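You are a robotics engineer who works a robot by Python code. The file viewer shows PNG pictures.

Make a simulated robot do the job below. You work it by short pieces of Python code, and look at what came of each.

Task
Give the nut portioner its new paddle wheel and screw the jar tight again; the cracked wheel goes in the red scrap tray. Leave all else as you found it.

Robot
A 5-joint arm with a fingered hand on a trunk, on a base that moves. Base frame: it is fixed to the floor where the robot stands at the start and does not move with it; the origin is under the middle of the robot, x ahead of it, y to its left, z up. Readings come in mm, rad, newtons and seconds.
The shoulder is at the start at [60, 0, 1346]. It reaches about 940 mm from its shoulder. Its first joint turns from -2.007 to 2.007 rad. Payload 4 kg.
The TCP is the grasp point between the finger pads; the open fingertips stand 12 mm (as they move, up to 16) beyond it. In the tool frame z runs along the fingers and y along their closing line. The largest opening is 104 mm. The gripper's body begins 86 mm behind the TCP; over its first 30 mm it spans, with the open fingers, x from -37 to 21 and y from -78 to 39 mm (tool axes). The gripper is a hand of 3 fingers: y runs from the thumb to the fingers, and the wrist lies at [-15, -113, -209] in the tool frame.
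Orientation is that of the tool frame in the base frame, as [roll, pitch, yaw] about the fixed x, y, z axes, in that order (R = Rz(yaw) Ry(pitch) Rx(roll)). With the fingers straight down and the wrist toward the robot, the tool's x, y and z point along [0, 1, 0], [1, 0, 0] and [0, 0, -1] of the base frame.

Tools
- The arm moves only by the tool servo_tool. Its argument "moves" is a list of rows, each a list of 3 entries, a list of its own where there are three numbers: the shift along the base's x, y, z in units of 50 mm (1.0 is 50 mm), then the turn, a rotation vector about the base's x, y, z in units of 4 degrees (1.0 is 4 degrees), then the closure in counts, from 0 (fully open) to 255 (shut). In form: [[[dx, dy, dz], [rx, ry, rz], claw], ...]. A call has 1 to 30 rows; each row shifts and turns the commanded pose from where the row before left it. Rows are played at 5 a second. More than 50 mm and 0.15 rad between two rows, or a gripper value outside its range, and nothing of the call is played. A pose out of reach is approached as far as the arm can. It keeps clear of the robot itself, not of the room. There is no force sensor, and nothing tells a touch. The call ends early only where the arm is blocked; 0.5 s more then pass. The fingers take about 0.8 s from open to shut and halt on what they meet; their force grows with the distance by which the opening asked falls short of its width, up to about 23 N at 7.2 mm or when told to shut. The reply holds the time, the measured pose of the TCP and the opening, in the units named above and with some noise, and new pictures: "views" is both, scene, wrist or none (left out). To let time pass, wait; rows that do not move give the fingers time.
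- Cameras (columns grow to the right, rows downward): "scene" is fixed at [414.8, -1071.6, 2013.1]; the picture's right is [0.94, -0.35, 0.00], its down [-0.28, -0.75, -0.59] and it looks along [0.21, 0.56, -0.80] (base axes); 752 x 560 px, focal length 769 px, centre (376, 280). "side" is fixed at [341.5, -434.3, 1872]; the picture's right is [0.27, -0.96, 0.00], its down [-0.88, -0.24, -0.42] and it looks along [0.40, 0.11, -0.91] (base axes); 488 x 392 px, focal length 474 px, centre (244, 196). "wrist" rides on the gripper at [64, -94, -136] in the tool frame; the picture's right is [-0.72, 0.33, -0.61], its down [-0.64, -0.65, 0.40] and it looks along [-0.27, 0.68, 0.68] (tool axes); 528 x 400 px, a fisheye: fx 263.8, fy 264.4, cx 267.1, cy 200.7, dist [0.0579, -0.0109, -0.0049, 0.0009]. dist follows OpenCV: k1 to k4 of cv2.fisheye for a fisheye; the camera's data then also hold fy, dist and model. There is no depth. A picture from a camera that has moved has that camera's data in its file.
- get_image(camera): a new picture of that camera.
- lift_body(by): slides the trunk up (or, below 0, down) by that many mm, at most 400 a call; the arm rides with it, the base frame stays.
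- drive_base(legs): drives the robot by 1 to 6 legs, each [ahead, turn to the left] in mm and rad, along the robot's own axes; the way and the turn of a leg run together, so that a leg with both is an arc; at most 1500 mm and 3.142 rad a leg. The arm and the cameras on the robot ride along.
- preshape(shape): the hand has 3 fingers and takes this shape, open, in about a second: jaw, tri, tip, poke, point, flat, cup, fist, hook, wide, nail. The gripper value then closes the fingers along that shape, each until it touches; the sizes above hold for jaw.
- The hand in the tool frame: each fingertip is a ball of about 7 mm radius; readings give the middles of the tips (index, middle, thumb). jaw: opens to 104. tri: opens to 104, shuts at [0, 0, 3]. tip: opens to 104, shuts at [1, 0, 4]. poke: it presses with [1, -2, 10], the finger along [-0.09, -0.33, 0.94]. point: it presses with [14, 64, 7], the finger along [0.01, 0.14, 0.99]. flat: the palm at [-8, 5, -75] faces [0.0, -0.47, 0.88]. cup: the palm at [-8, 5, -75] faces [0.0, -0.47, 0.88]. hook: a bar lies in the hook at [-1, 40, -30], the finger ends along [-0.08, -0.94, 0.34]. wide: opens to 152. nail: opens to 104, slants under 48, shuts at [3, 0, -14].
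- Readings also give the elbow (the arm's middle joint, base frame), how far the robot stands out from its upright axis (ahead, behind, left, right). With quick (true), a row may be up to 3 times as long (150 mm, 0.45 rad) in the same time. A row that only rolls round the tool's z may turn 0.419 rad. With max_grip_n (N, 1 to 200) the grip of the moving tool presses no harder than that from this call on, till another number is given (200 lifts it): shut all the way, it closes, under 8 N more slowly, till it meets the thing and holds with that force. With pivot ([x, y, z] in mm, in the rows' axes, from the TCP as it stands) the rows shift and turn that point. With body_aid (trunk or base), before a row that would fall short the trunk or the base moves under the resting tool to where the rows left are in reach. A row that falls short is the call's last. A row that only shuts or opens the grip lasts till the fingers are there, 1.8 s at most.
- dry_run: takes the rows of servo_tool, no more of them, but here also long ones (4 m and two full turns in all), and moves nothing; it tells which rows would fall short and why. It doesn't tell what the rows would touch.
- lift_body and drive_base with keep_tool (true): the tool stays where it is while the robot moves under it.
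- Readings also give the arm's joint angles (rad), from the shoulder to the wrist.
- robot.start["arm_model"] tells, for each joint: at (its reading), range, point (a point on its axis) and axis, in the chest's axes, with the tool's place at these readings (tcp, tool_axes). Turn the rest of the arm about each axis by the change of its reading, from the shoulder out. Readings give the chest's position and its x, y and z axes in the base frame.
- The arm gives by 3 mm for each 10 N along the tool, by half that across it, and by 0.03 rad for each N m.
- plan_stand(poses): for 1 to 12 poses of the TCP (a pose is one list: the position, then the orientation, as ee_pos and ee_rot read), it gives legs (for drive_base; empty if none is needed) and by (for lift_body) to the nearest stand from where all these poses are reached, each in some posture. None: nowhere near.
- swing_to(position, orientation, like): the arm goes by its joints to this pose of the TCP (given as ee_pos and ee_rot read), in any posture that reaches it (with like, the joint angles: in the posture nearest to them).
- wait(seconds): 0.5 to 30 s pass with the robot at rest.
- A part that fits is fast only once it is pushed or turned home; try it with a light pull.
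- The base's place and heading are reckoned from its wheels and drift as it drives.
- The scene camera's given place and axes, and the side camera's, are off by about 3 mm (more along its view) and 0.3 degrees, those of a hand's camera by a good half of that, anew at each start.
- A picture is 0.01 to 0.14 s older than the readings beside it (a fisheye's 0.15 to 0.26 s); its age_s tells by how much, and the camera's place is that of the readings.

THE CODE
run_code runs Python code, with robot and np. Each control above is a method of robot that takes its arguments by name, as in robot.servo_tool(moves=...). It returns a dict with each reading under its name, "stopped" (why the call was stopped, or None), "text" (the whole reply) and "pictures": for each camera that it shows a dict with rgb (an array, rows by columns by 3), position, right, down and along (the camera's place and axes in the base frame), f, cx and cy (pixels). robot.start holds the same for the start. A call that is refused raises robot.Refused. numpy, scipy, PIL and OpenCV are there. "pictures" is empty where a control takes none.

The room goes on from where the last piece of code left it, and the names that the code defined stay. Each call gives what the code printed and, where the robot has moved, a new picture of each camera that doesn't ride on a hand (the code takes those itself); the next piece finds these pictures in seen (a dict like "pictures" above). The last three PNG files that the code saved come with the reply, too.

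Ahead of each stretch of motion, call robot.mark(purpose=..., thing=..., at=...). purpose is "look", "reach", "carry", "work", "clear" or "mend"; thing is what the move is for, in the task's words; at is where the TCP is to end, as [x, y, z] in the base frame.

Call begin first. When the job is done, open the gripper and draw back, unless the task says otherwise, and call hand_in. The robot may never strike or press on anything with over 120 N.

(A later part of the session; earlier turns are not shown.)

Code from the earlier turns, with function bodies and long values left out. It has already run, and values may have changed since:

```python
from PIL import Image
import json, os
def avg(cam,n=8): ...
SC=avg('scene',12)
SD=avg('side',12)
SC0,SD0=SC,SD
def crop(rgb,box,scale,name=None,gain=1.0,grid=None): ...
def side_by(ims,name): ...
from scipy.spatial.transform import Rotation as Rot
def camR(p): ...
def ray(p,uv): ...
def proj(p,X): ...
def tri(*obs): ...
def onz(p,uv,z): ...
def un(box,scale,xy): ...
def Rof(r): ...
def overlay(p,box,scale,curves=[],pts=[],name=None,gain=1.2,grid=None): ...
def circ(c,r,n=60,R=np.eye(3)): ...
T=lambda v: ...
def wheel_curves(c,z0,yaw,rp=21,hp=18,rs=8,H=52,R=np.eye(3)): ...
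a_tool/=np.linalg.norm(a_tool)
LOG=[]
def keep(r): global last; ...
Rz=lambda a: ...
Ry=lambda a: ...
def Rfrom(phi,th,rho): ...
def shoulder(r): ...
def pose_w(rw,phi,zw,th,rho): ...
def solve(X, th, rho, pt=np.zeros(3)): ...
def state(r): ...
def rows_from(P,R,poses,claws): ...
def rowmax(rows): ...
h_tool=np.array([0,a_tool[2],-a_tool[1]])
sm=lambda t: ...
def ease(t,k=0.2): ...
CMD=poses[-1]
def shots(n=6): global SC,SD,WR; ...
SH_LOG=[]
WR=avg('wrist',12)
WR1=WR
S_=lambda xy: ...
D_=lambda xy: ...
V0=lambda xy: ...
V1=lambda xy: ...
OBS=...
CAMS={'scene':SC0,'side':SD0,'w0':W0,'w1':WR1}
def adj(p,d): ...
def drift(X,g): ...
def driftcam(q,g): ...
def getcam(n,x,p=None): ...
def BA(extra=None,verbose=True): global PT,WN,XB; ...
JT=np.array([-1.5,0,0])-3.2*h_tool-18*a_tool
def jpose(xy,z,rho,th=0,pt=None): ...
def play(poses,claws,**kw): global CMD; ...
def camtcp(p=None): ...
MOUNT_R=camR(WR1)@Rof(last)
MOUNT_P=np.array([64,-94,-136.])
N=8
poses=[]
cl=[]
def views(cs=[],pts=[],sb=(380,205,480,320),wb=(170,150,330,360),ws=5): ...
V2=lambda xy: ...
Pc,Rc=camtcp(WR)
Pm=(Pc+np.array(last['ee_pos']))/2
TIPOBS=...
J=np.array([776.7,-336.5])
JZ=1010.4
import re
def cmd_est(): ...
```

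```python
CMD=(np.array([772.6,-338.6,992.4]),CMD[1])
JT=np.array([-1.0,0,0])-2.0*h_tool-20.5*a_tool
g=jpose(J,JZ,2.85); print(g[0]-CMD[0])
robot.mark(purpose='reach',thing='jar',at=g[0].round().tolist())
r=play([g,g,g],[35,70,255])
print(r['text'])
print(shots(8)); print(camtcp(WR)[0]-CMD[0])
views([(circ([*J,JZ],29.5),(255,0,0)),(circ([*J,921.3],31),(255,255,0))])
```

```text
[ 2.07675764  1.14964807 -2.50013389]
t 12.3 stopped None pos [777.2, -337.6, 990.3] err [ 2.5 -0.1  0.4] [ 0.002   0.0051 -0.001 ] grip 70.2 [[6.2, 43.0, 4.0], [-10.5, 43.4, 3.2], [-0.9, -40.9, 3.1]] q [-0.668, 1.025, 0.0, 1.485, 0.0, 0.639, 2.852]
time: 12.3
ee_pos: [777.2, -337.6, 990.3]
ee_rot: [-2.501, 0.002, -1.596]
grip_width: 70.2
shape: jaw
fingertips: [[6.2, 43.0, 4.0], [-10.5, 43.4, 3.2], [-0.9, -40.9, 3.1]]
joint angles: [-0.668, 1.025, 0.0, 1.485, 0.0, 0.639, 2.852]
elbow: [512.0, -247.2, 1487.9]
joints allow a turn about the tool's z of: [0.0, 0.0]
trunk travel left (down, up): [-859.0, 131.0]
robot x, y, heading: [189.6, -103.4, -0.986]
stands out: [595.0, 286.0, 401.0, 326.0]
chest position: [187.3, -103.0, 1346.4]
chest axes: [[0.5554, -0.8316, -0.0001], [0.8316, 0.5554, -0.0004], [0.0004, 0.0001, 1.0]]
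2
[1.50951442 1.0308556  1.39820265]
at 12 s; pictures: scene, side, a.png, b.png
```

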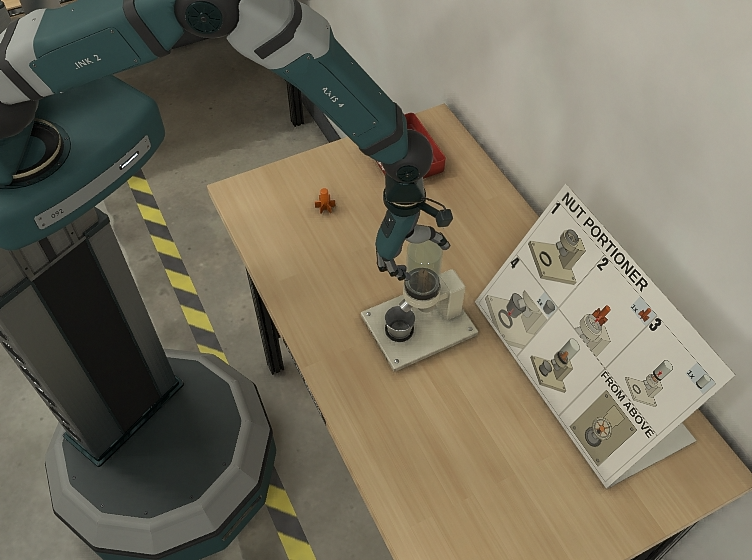

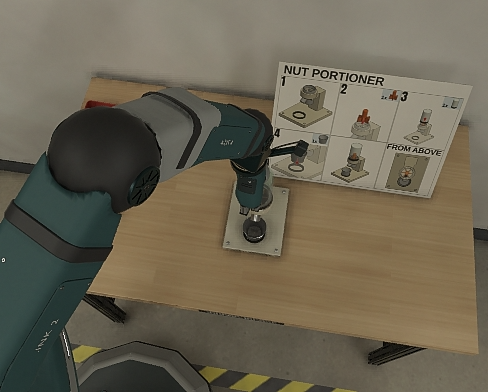

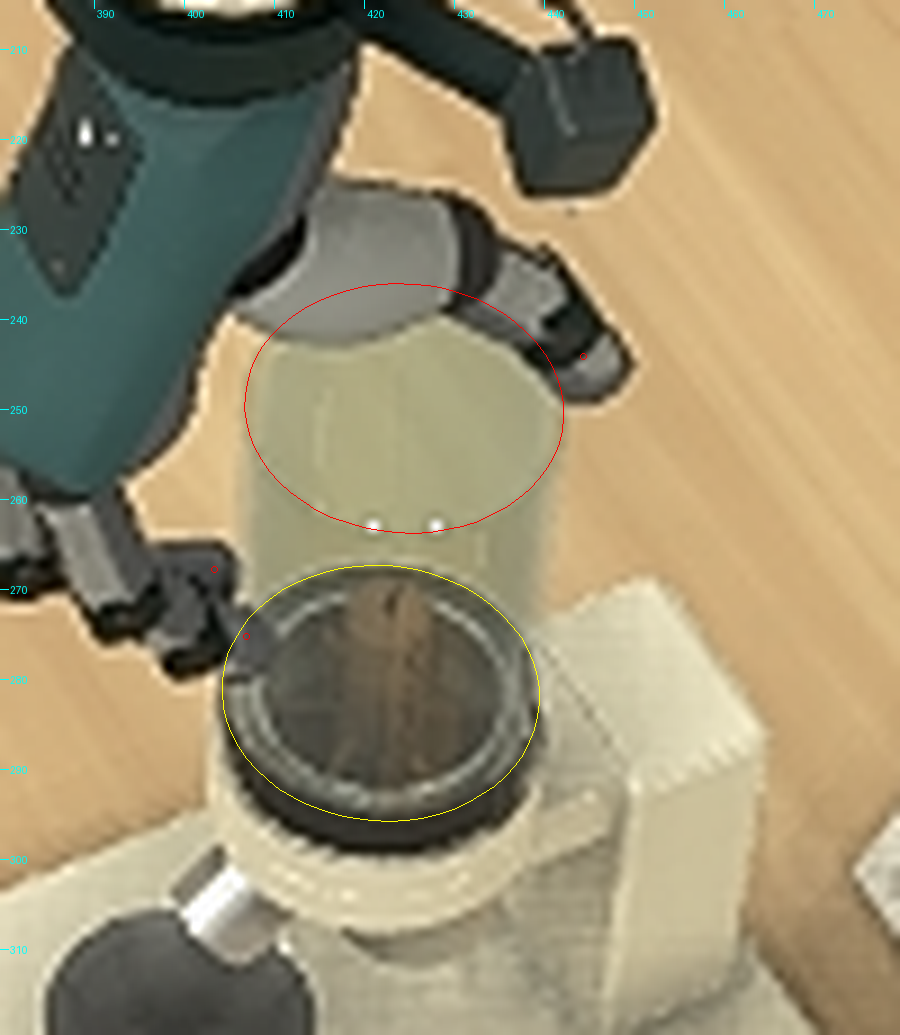

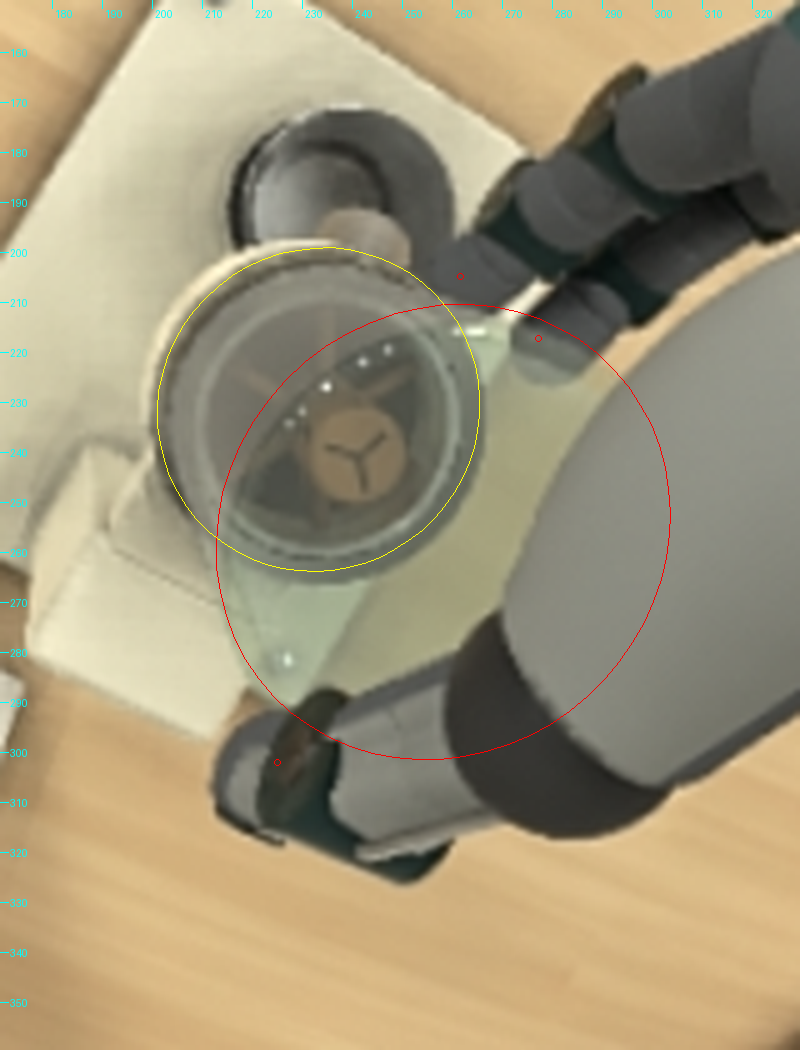

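```python
def turn(r0,r1,z0,z1,claw=255,step=0.125,xy=None,**kw):
    xy=J if xy is None else xy
    n=int(np.ceil(abs(r1-r0)/step))+2; k=min(0.4,2/n)
    w=[float(ease(i/n,k)) for i in range(1,n+1)]
    return play([jpose(xy,z0+(z1-z0)*u,r0+(r1-r0)*u) for u in w],claw,**kw)
robot.mark(purpose='work',thing='unscrew the jar',at=jpose(J,JZ+1,1.25)[0].round().tolist())
r=turn(2.85,1.25,JZ,JZ+0.8)
i=shots(8); print(i,camtcp(WR)[0]-CMD[0], r['chest position'])
views([(circ([*J,JZ],29.5),(255,0,0)),(circ([*J,921.3],31),(255,255,0))])
side_by([crop(SH_LOG[k][1]['rgb'],(398,260,448,315),11,gain=1.5,grid=5) for k in (0,i)],'c.png')
```

```text
t 15.5 stopped None pos [780.1, -338.9, 992.3] err [ 2.5 -0.3  1.6] [-0.0014 -0.0029 -0.0024] grip 66.5 [[5.5, 41.2, 4.5], [-10.4, 42.4, 4.3], [-0.9, -40.9, 3.1]] q [-0.595, 1.101, 0.0, 1.306, 0.0, 0.731, 1.255]
3 [2.1000205  0.76322726 2.37003242] [187.8, -102.1, 1346.2]
at 15 s; pictures: scene, side, a.png, b.png, c.png
```

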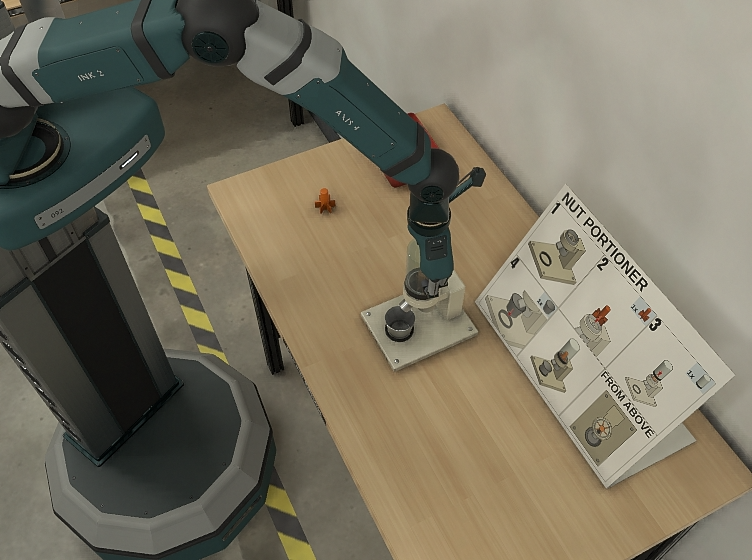

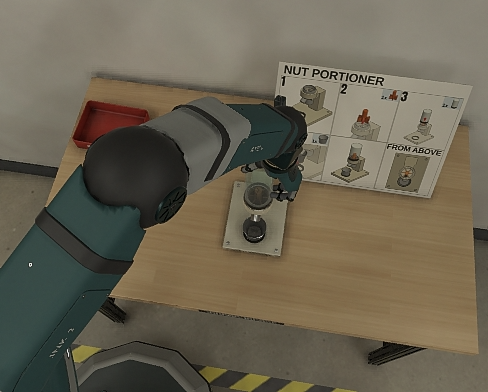

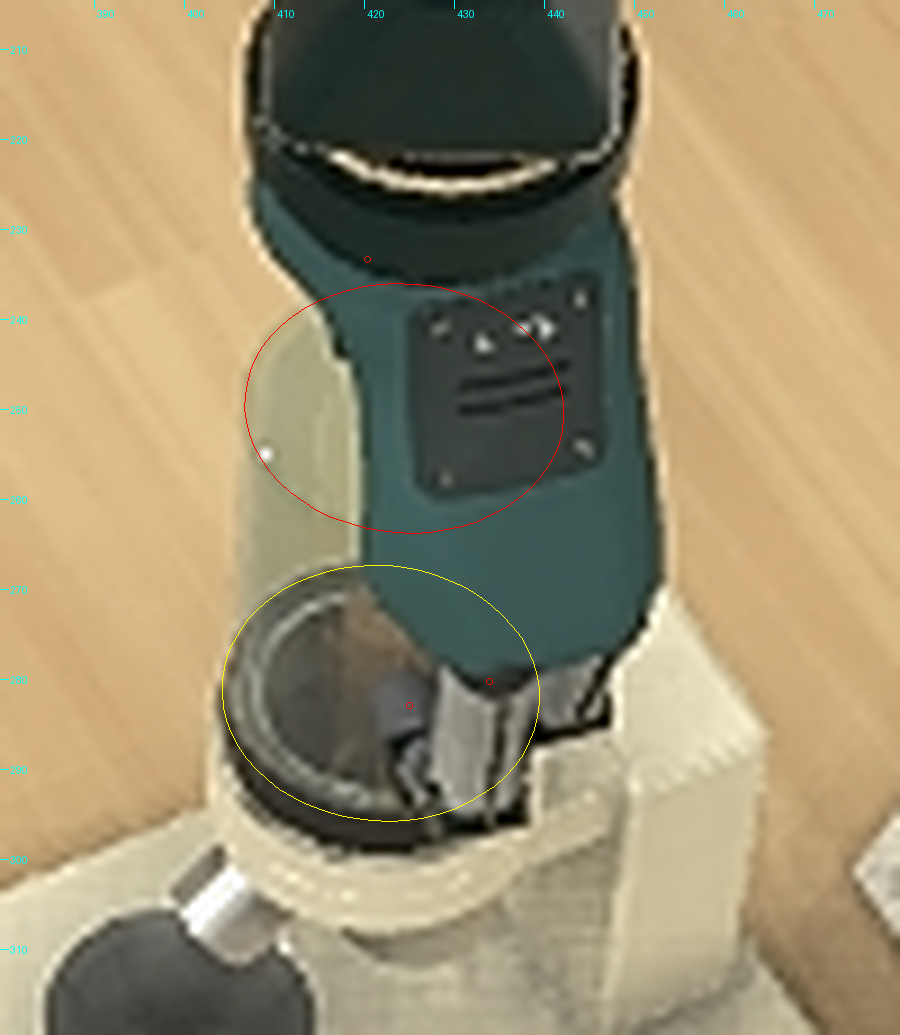

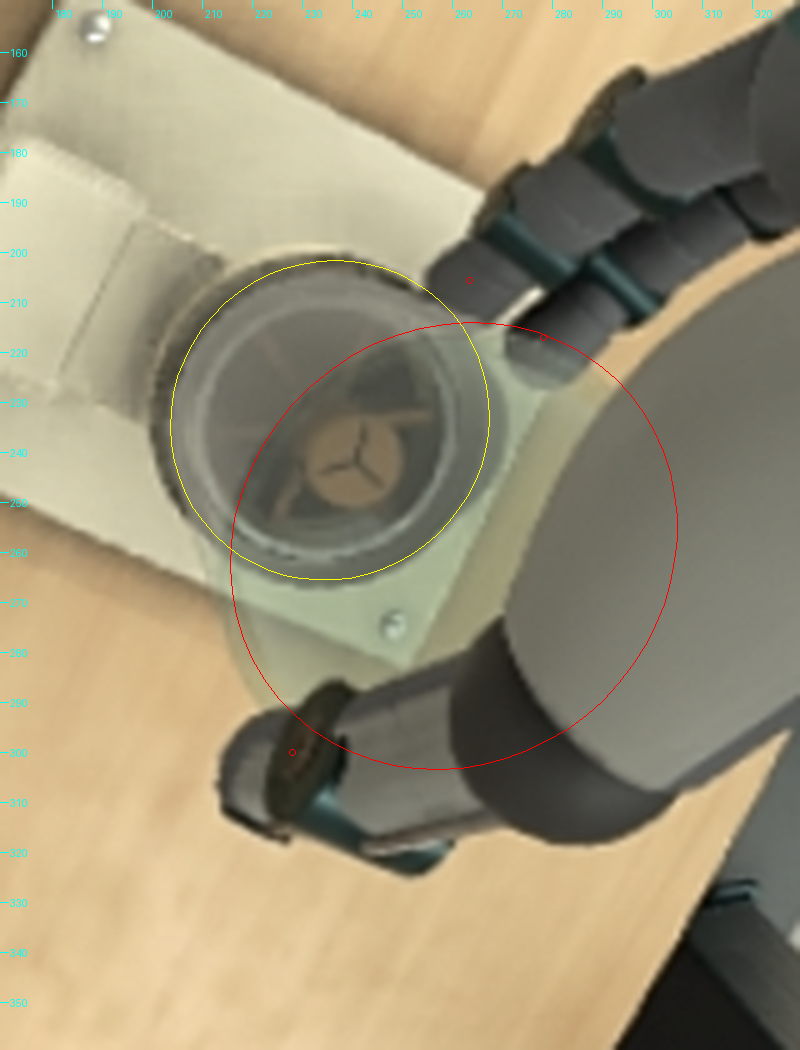

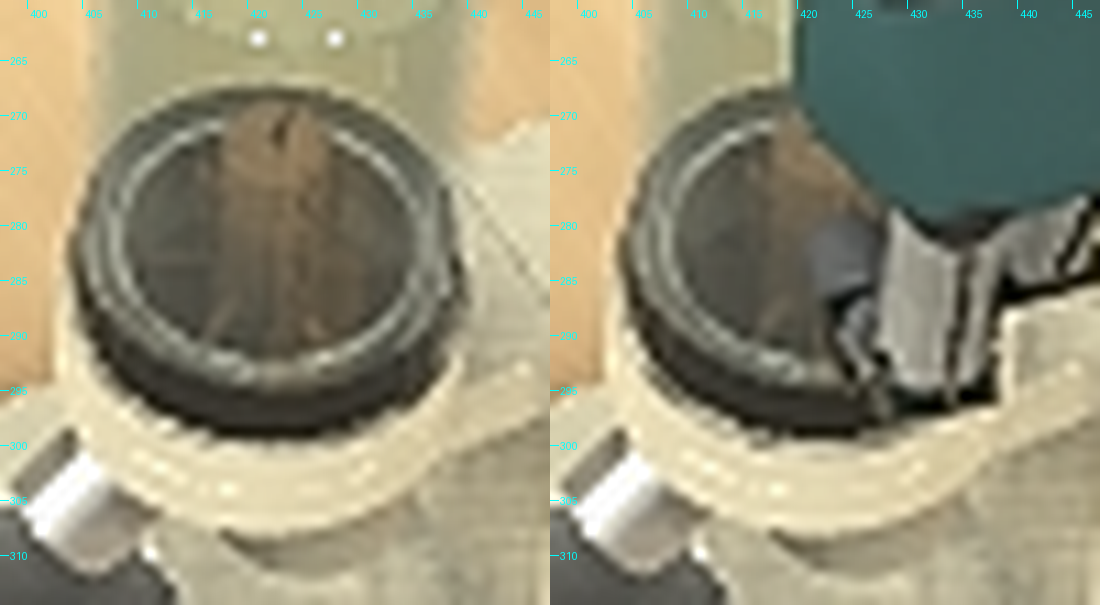

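```python
def diffim(A,B,box,scale,g=4):
    A=A[box[1]:box[3],box[0]:box[2]];B=B[box[1]:box[3],box[0]:box[2]]
    k=np.median(A)/np.median(B)
    d=np.clip(128+g*(B*k-A),0,255).astype(np.uint8); im=Image.fromarray(d); return im.resize((im.width*scale,im.height*scale),Image.NEAREST)
side_by([diffim(SH_LOG[1][1]['rgb'],SH_LOG[2][1]['rgb'],(395,232,450,315),10),diffim(SH_LOG[0][1]['rgb'],SH_LOG[3][1]['rgb'],(395,232,450,315),10)],'a.png')
side_by([crop(SH_LOG[k][3]['rgb'],(192,192,280,300),7,gain=1.7) for k in (2,3)],'b.png')
side_by([crop(p['rgb'],(238,172,280,218),14,gain=1.7) for p in (SD0,SD)],'c.png')
```

```text
at 15 s; pictures: a.png, b.png, c.png
```

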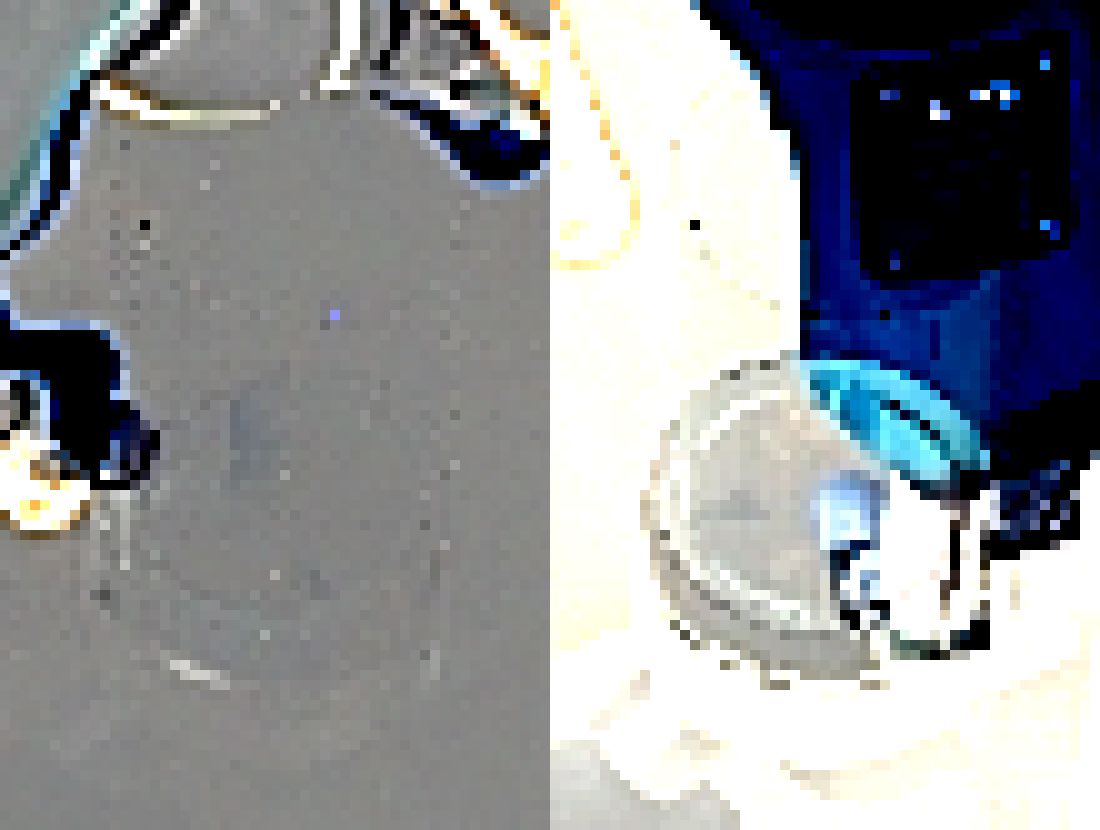

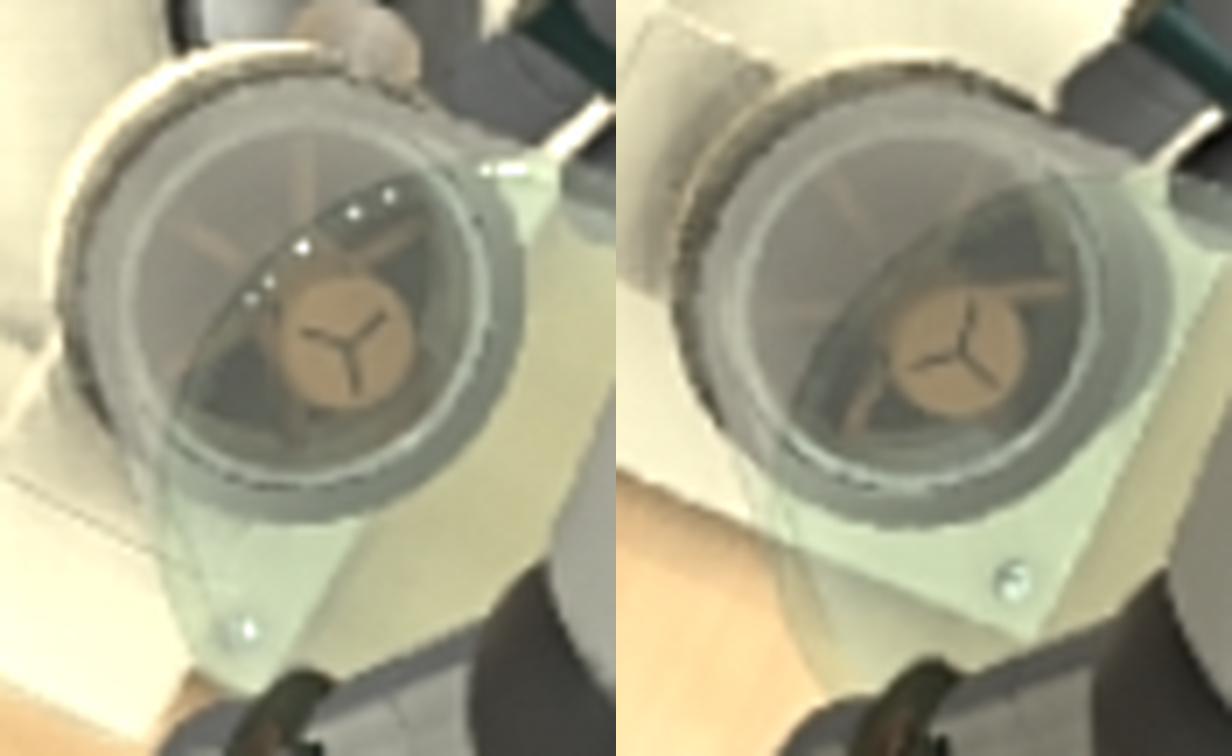

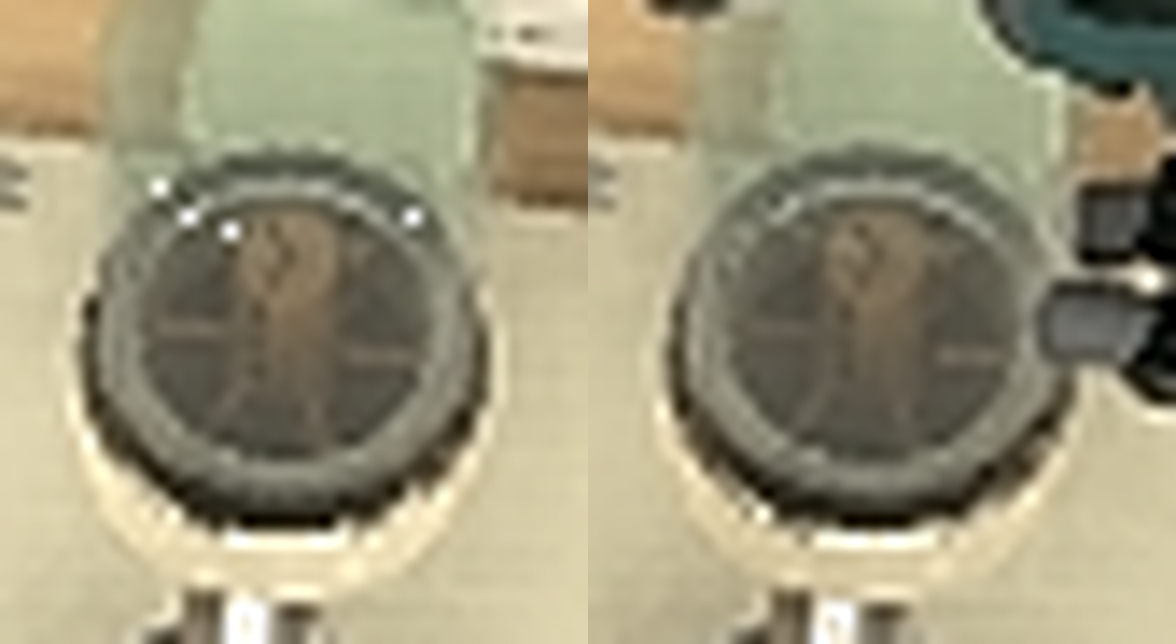

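```python
robot.mark(purpose='work',thing='unscrew the jar',at=jpose(J,JZ+2.2,-1.6)[0].round().tolist())
r=turn(1.25,-1.6,JZ+0.8,JZ+2.2)
i=shots(8); print(i,camtcp(WR)[0]-CMD[0], r['chest position'])
views([(circ([*J,JZ],29.5),(255,0,0)),(circ([*J,921.3],31),(255,255,0))])
side_by([crop(SH_LOG[k][1]['rgb'],(398,260,448,315),11,gain=1.5,grid=5) for k in (0,i)],'c.png')
```

```text
t 20.7 stopped None pos [774.6, -331.8, 996.6] err [-1.6  2.5  4.5] [-0.0003 -0.0019 -0.0036] grip 64.4 [[5.5, 41.2, 4.5], [-11.0, 42.8, 3.8], [0.1, -39.9, 3.2]] q [-0.73, 1.126, 0.0, 1.243, 0.0, 0.771, -1.593]
4 [-2.66242412  1.52328169  4.00846895] [187.4, -103.1, 1347.4]
at 21 s; pictures: scene, side, a.png, b.png, c.png
```

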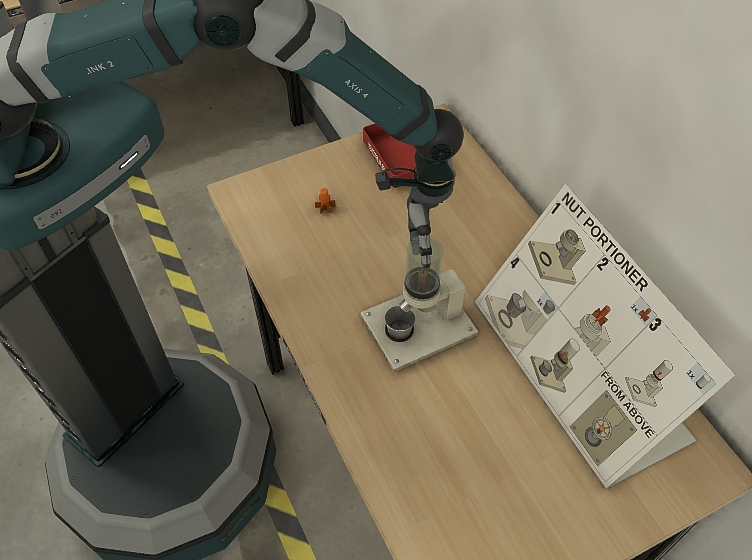

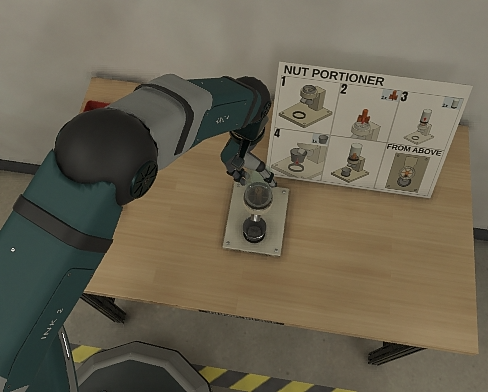

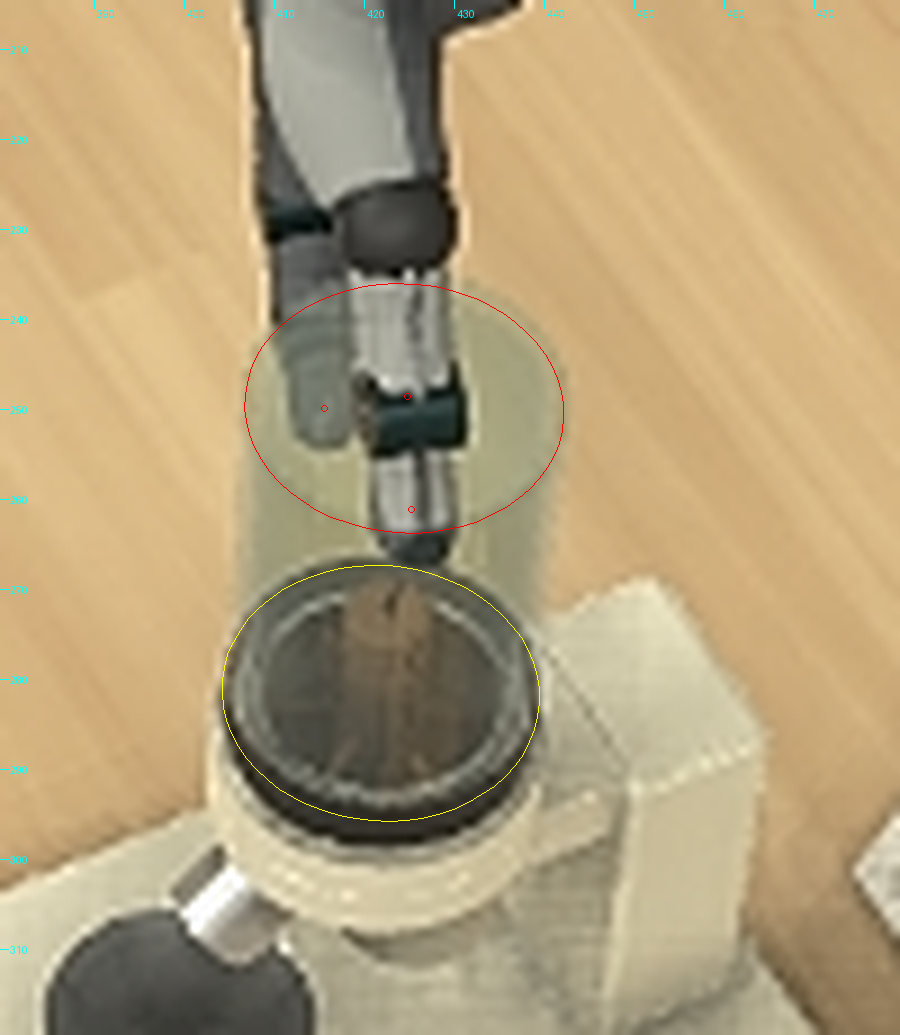

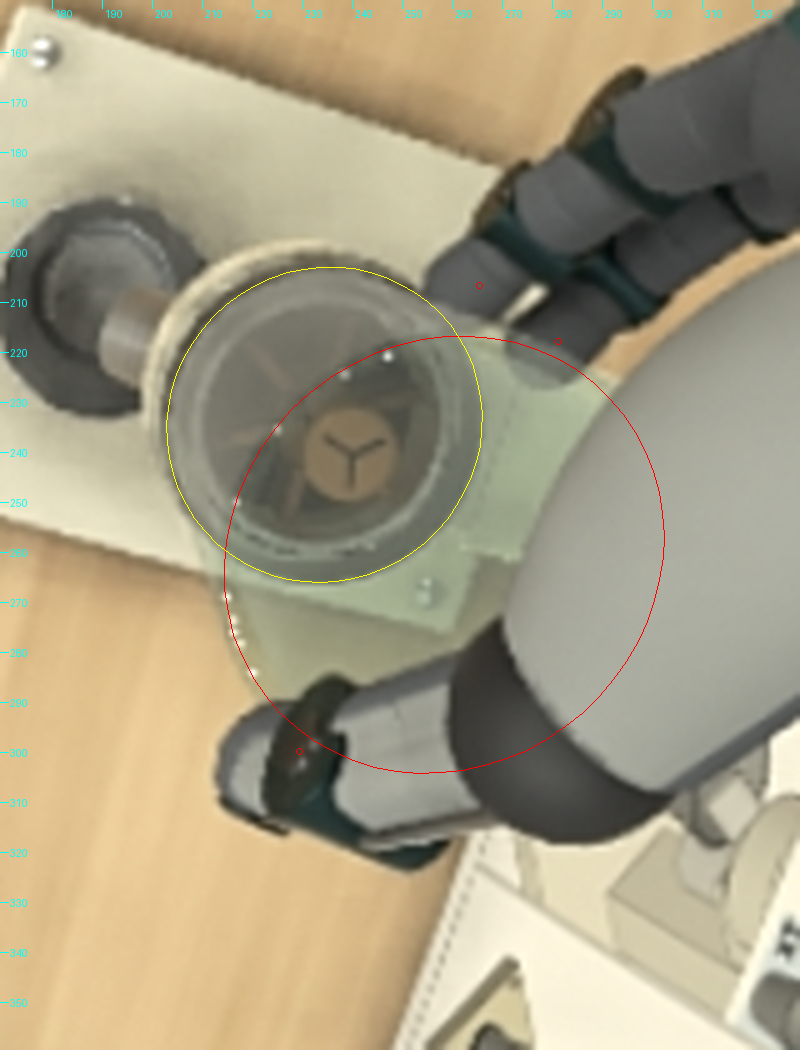

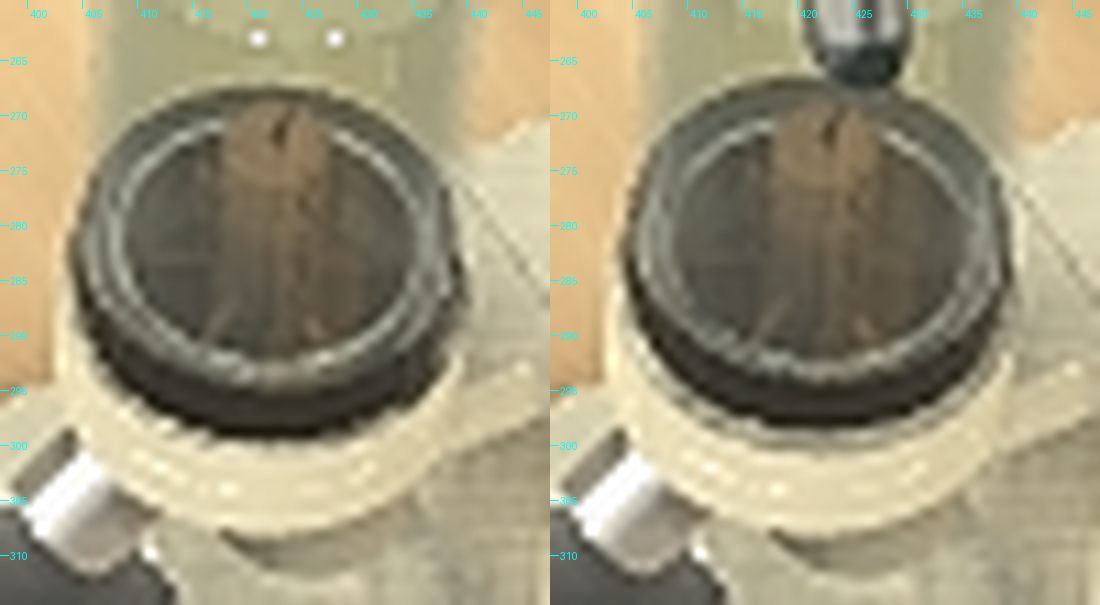

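```python
robot.mark(purpose='work',thing='unscrew the jar',at=jpose(J,JZ+8,-2.88)[0].round().tolist())
r=turn(-1.6,-2.88,JZ+2.2,JZ+8.0)
i=shots(8); print(i,camtcp(WR)[0]-CMD[0], r['chest position'])
views([(circ([*J,JZ],29.5),(255,0,0)),(circ([*J,921.3],31),(255,255,0))])
side_by([crop(SH_LOG[k][1]['rgb'],(398,255,448,315),11,gain=1.5,grid=5) for k in (i-1,i)],'c.png')
```

```text
t 23.6 stopped None pos [773.8, -336.5, 999.8] err [-0.7 -0.2  1.9] [ 0.0017  0.005  -0.0048] grip 65.5 [[6.7, 41.2, 3.7], [-10.0, 42.6, 4.3], [1.2, -39.6, 3.0]] q [-0.703, 1.019, 0.0, 1.468, 0.0, 0.66, -2.875]
5 [-0.54890282 -0.24828178  0.64387198] [187.2, -102.8, 1346.0]
at 24 s; pictures: scene, side, a.png, b.png, c.png
```

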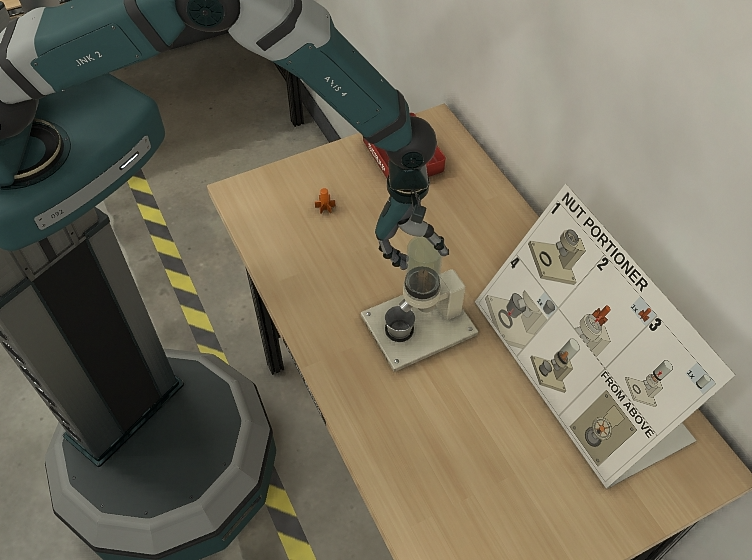

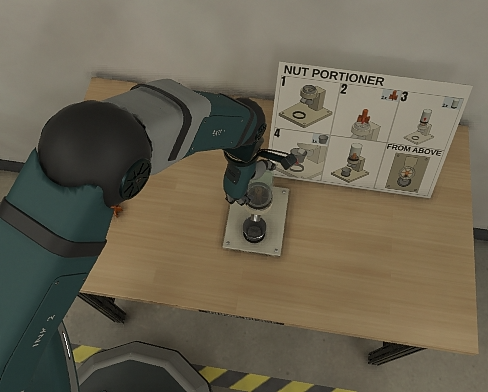

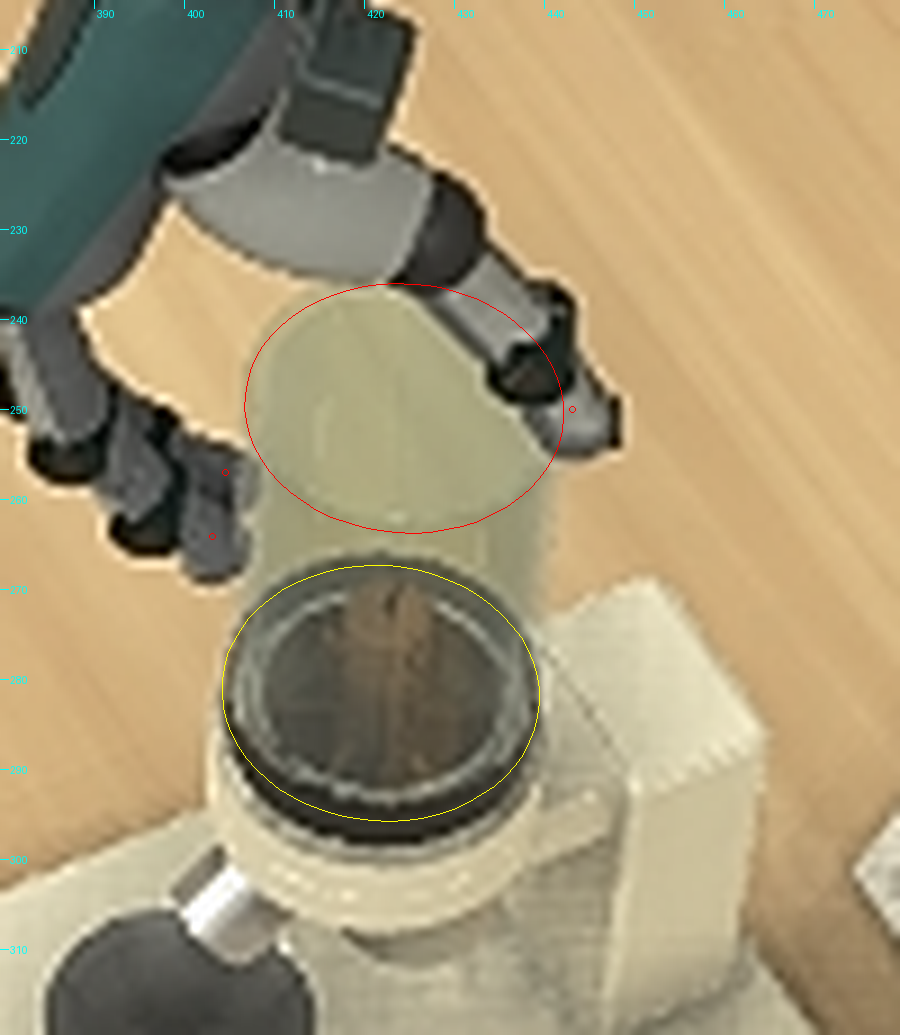

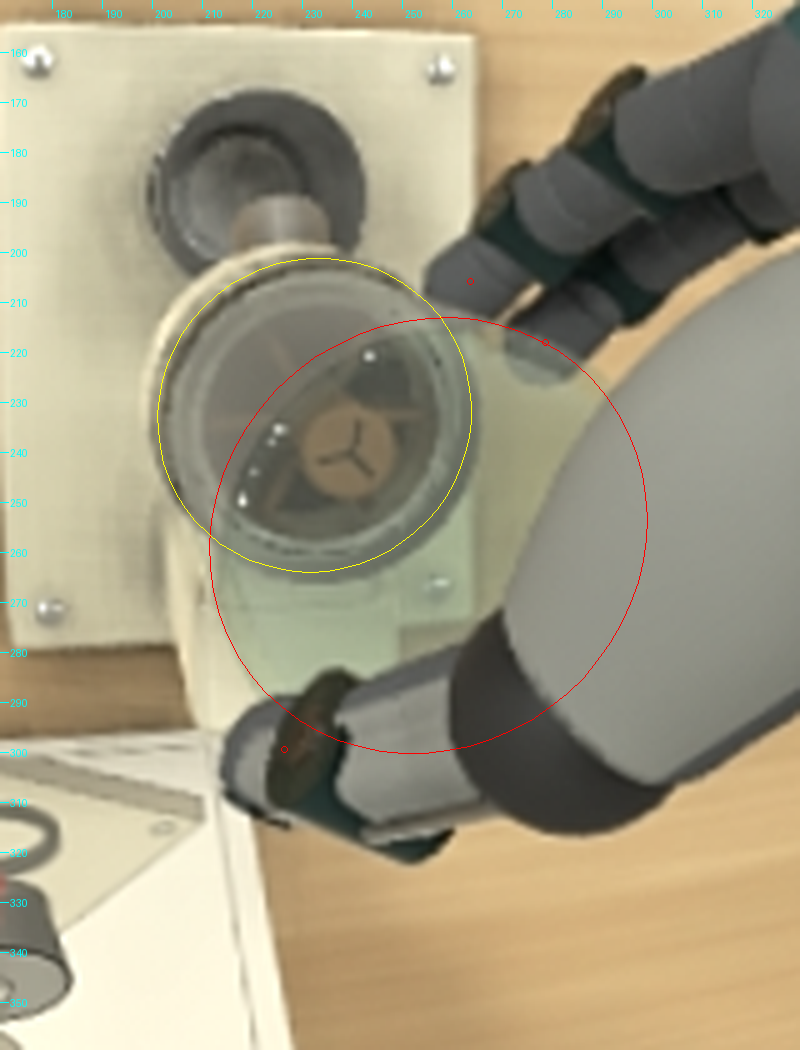

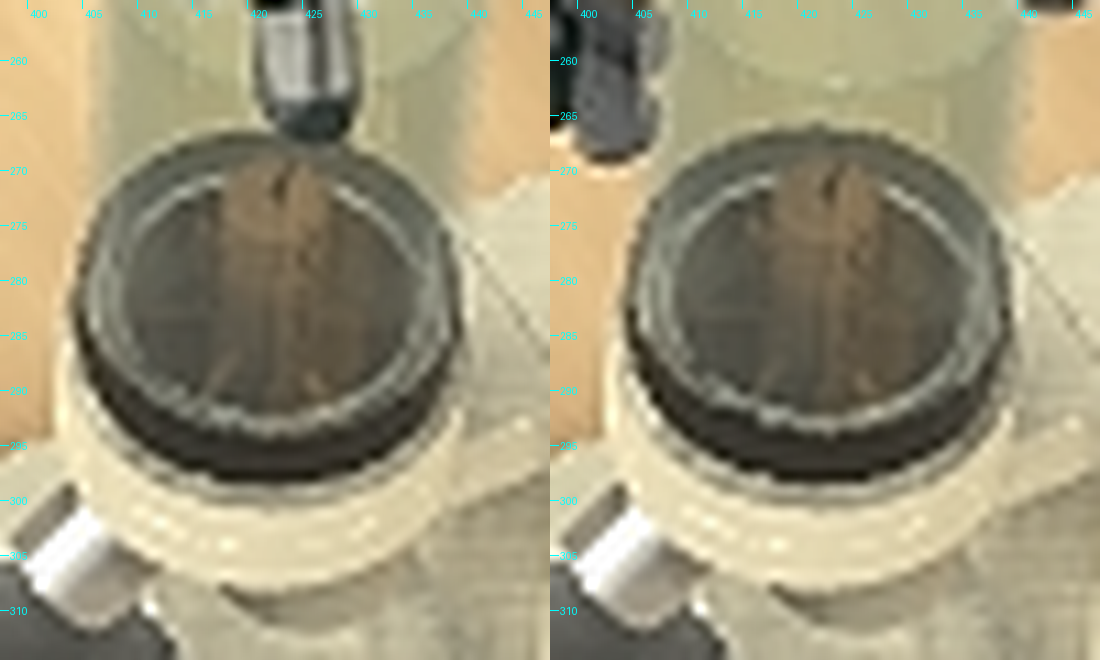

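```python
from scipy.ndimage import map_coordinates
def edge_r(img,c,angs,r0,r1,sign):
    g=img.mean(2); out=[]
    for a in angs:
        rr=np.arange(r0,r1,0.05); v=map_coordinates(g,[c[1]+rr*np.sin(a),c[0]+rr*np.cos(a)],order=1)
        d=np.clip(sign*np.gradient(v),0,None); k=np.argmax(np.convolve(d,np.ones(20),'same')); sl=slice(max(0,k-25),k+26)
        out.append((rr[sl]*d[sl]).sum()/d[sl].sum())
    return np.array(out)
for k,(li,a,b,w) in enumerate(SH_LOG):
    g=a['rgb']
    top=edge_r(g,(421.5,281),np.radians(np.arange(-125,-100,2)),11.5,18,1).mean()
    bot=edge_r(g,(421.5,281),np.radians(np.arange(88,125,2)),15,20.5,1).mean()
    lf=edge_r(g,(421.5,281),np.radians(np.arange(168,192,2)),15.5,20,1).mean()
    rt=edge_r(g,(421.5,281),np.radians(np.arange(-15,15,2)),15.5,20,1).mean()
    gr=g[...,0]-g[...,1]
    prof=gr[257:264,432:448].mean(0); mid=(prof[:3].mean()+prof[-3:].mean())/2
    print(k,LOG[li]['joint angles'][6],'ring top',top.round(2),'bot',bot.round(2),'left',lf.round(2),'right',rt.round(2),'wall right',(432+np.interp(mid,np.maximum.accumulate(prof),np.arange(16))).round(2))
side_by([crop(SH_LOG[k][1]['rgb'],(398,228,450,305),8,gain=1.4,grid=5) for k in (0,4,5)],'a.png')
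side_by([crop(p['rgb'],(238,160,280,218),10,gain=1.7,grid=5) for p in (SD0,SH_LOG[4][2],SD)],'b.png')
```

```text
0 2.847 ring top 14.21 bot 18.8 left 17.63 right 17.84 wall right 441.11
1 2.848 ring top 14.21 bot 18.89 left 17.79 right 17.84 wall right 441.09
2 2.852 ring top 14.22 bot 18.81 left 17.52 right 17.86 wall right 441.13
3 1.255 ring top 14.5 bot 18.55 left 17.68 right 17.22 wall right 432.0
4 -1.593 ring top 15.14 bot 17.73 left 17.47 right 18.01 wall right 441.07
5 -2.875 ring top 15.37 bot 17.55 left 17.36 right 18.02 wall right 441.03
at 24 s; pictures: a.png, b.png
```

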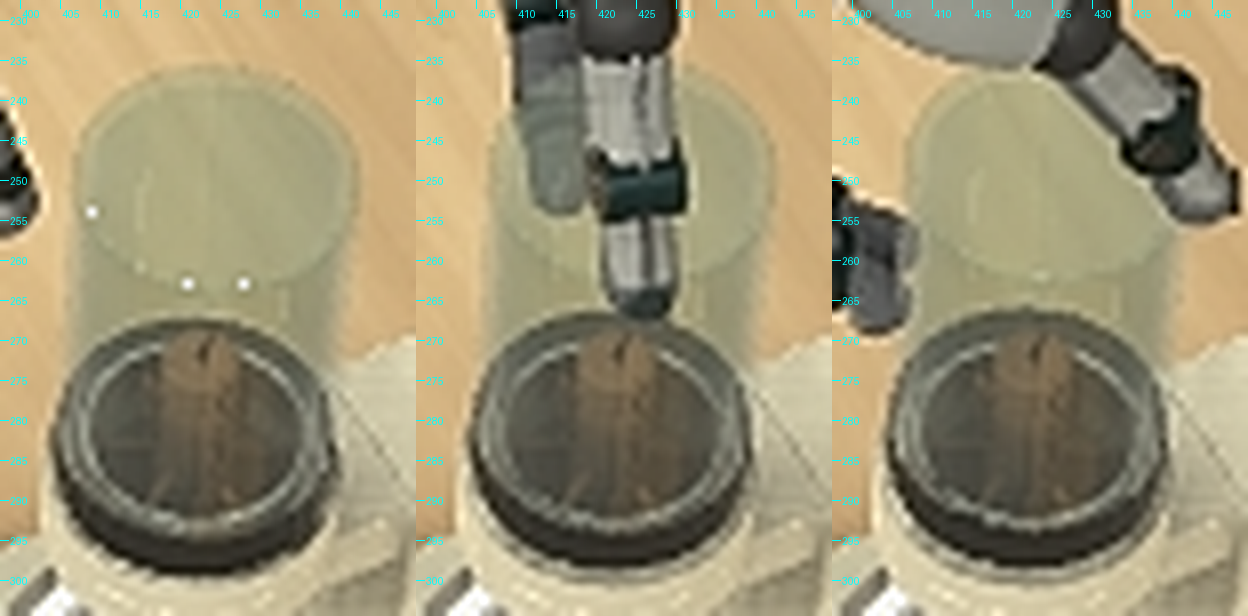

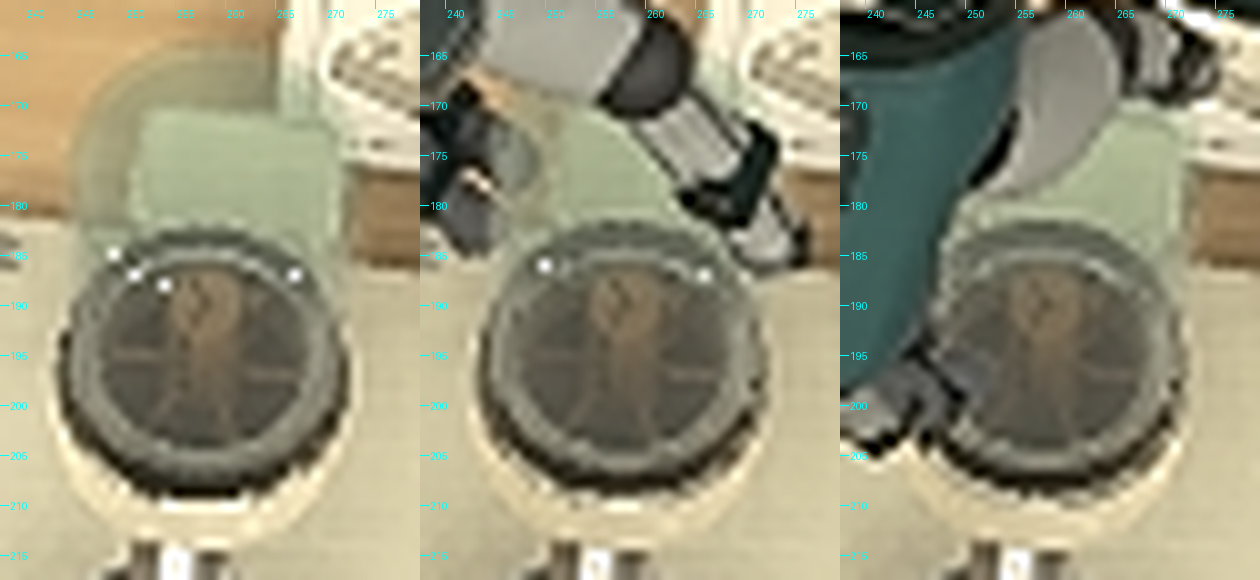

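```python
print(cmd_est()-CMD[0])
JT_old=JT.copy(); JT=np.array([-1.5,0,0])-1.3*h_tool-23*a_tool
z_now=JZ+3.7
robot.mark(purpose='reach',thing='jar, new grip for the next turn',at=jpose(J,z_now,2.85)[0].round().tolist())
n=44; ps=[CMD]; cl=[8]
for i in range(1,n+1):
    u=float(ease(i/n,0.06)); v=float(sm(i/n*1.5))
    ps.append(jpose(J,(JZ+8)*(1-v)+z_now*v,-2.88+(2.85+2.88)*u,pt=JT_old*(1-v)+JT*v)); cl.append(8 if i<n-4 else 8+(i-n+4)*4)
print(rowmax(rows_from(*CMD,ps,cl)))
r=play(ps[:26],cl[:26]); ia=shots(6)
r=play(ps[26:],cl[26:]); ib=shots(6)
print(ia,ib,camtcp(WR)[0]-CMD[0])
views([(circ([*J,z_now],29.5),(255,0,0)),(circ([*J,925],31),(255,255,0))])
```

```text
[0.08797239 0.92063915 0.62826686]
(np.float64(0.43417883034297095), np.float64(0.1477845497292418))
t 34.0 stopped None pos [779.8, -336.9, 992.7] err [ 1.1 -0.5  1.2] [-0.0001 -0.003  -0.0039] grip 95.3 [[6.4, 55.7, 3.8], [-10.5, 57.6, 3.4], [0.7, -58.1, 1.8]] q [-0.616, 1.18, 0.0, 1.136, 0.0, 0.824, 0.405]
t 38.2 stopped None pos [775.9, -336.9, 992.3] err [0.5 1.1 1.2] [-0.0001 -0.0018  0.0004] grip 97.0 [[6.6, 52.3, 5.0], [-10.8, 54.5, 3.8], [-0.3, -53.1, 3.0]] q [-0.668, 1.019, 0.0, 1.494, 0.0, 0.627, 2.85]
6 7 [-0.56492753  1.42790424  0.75388461]
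at 38 s; pictures: scene, side, a.png, b.png
```

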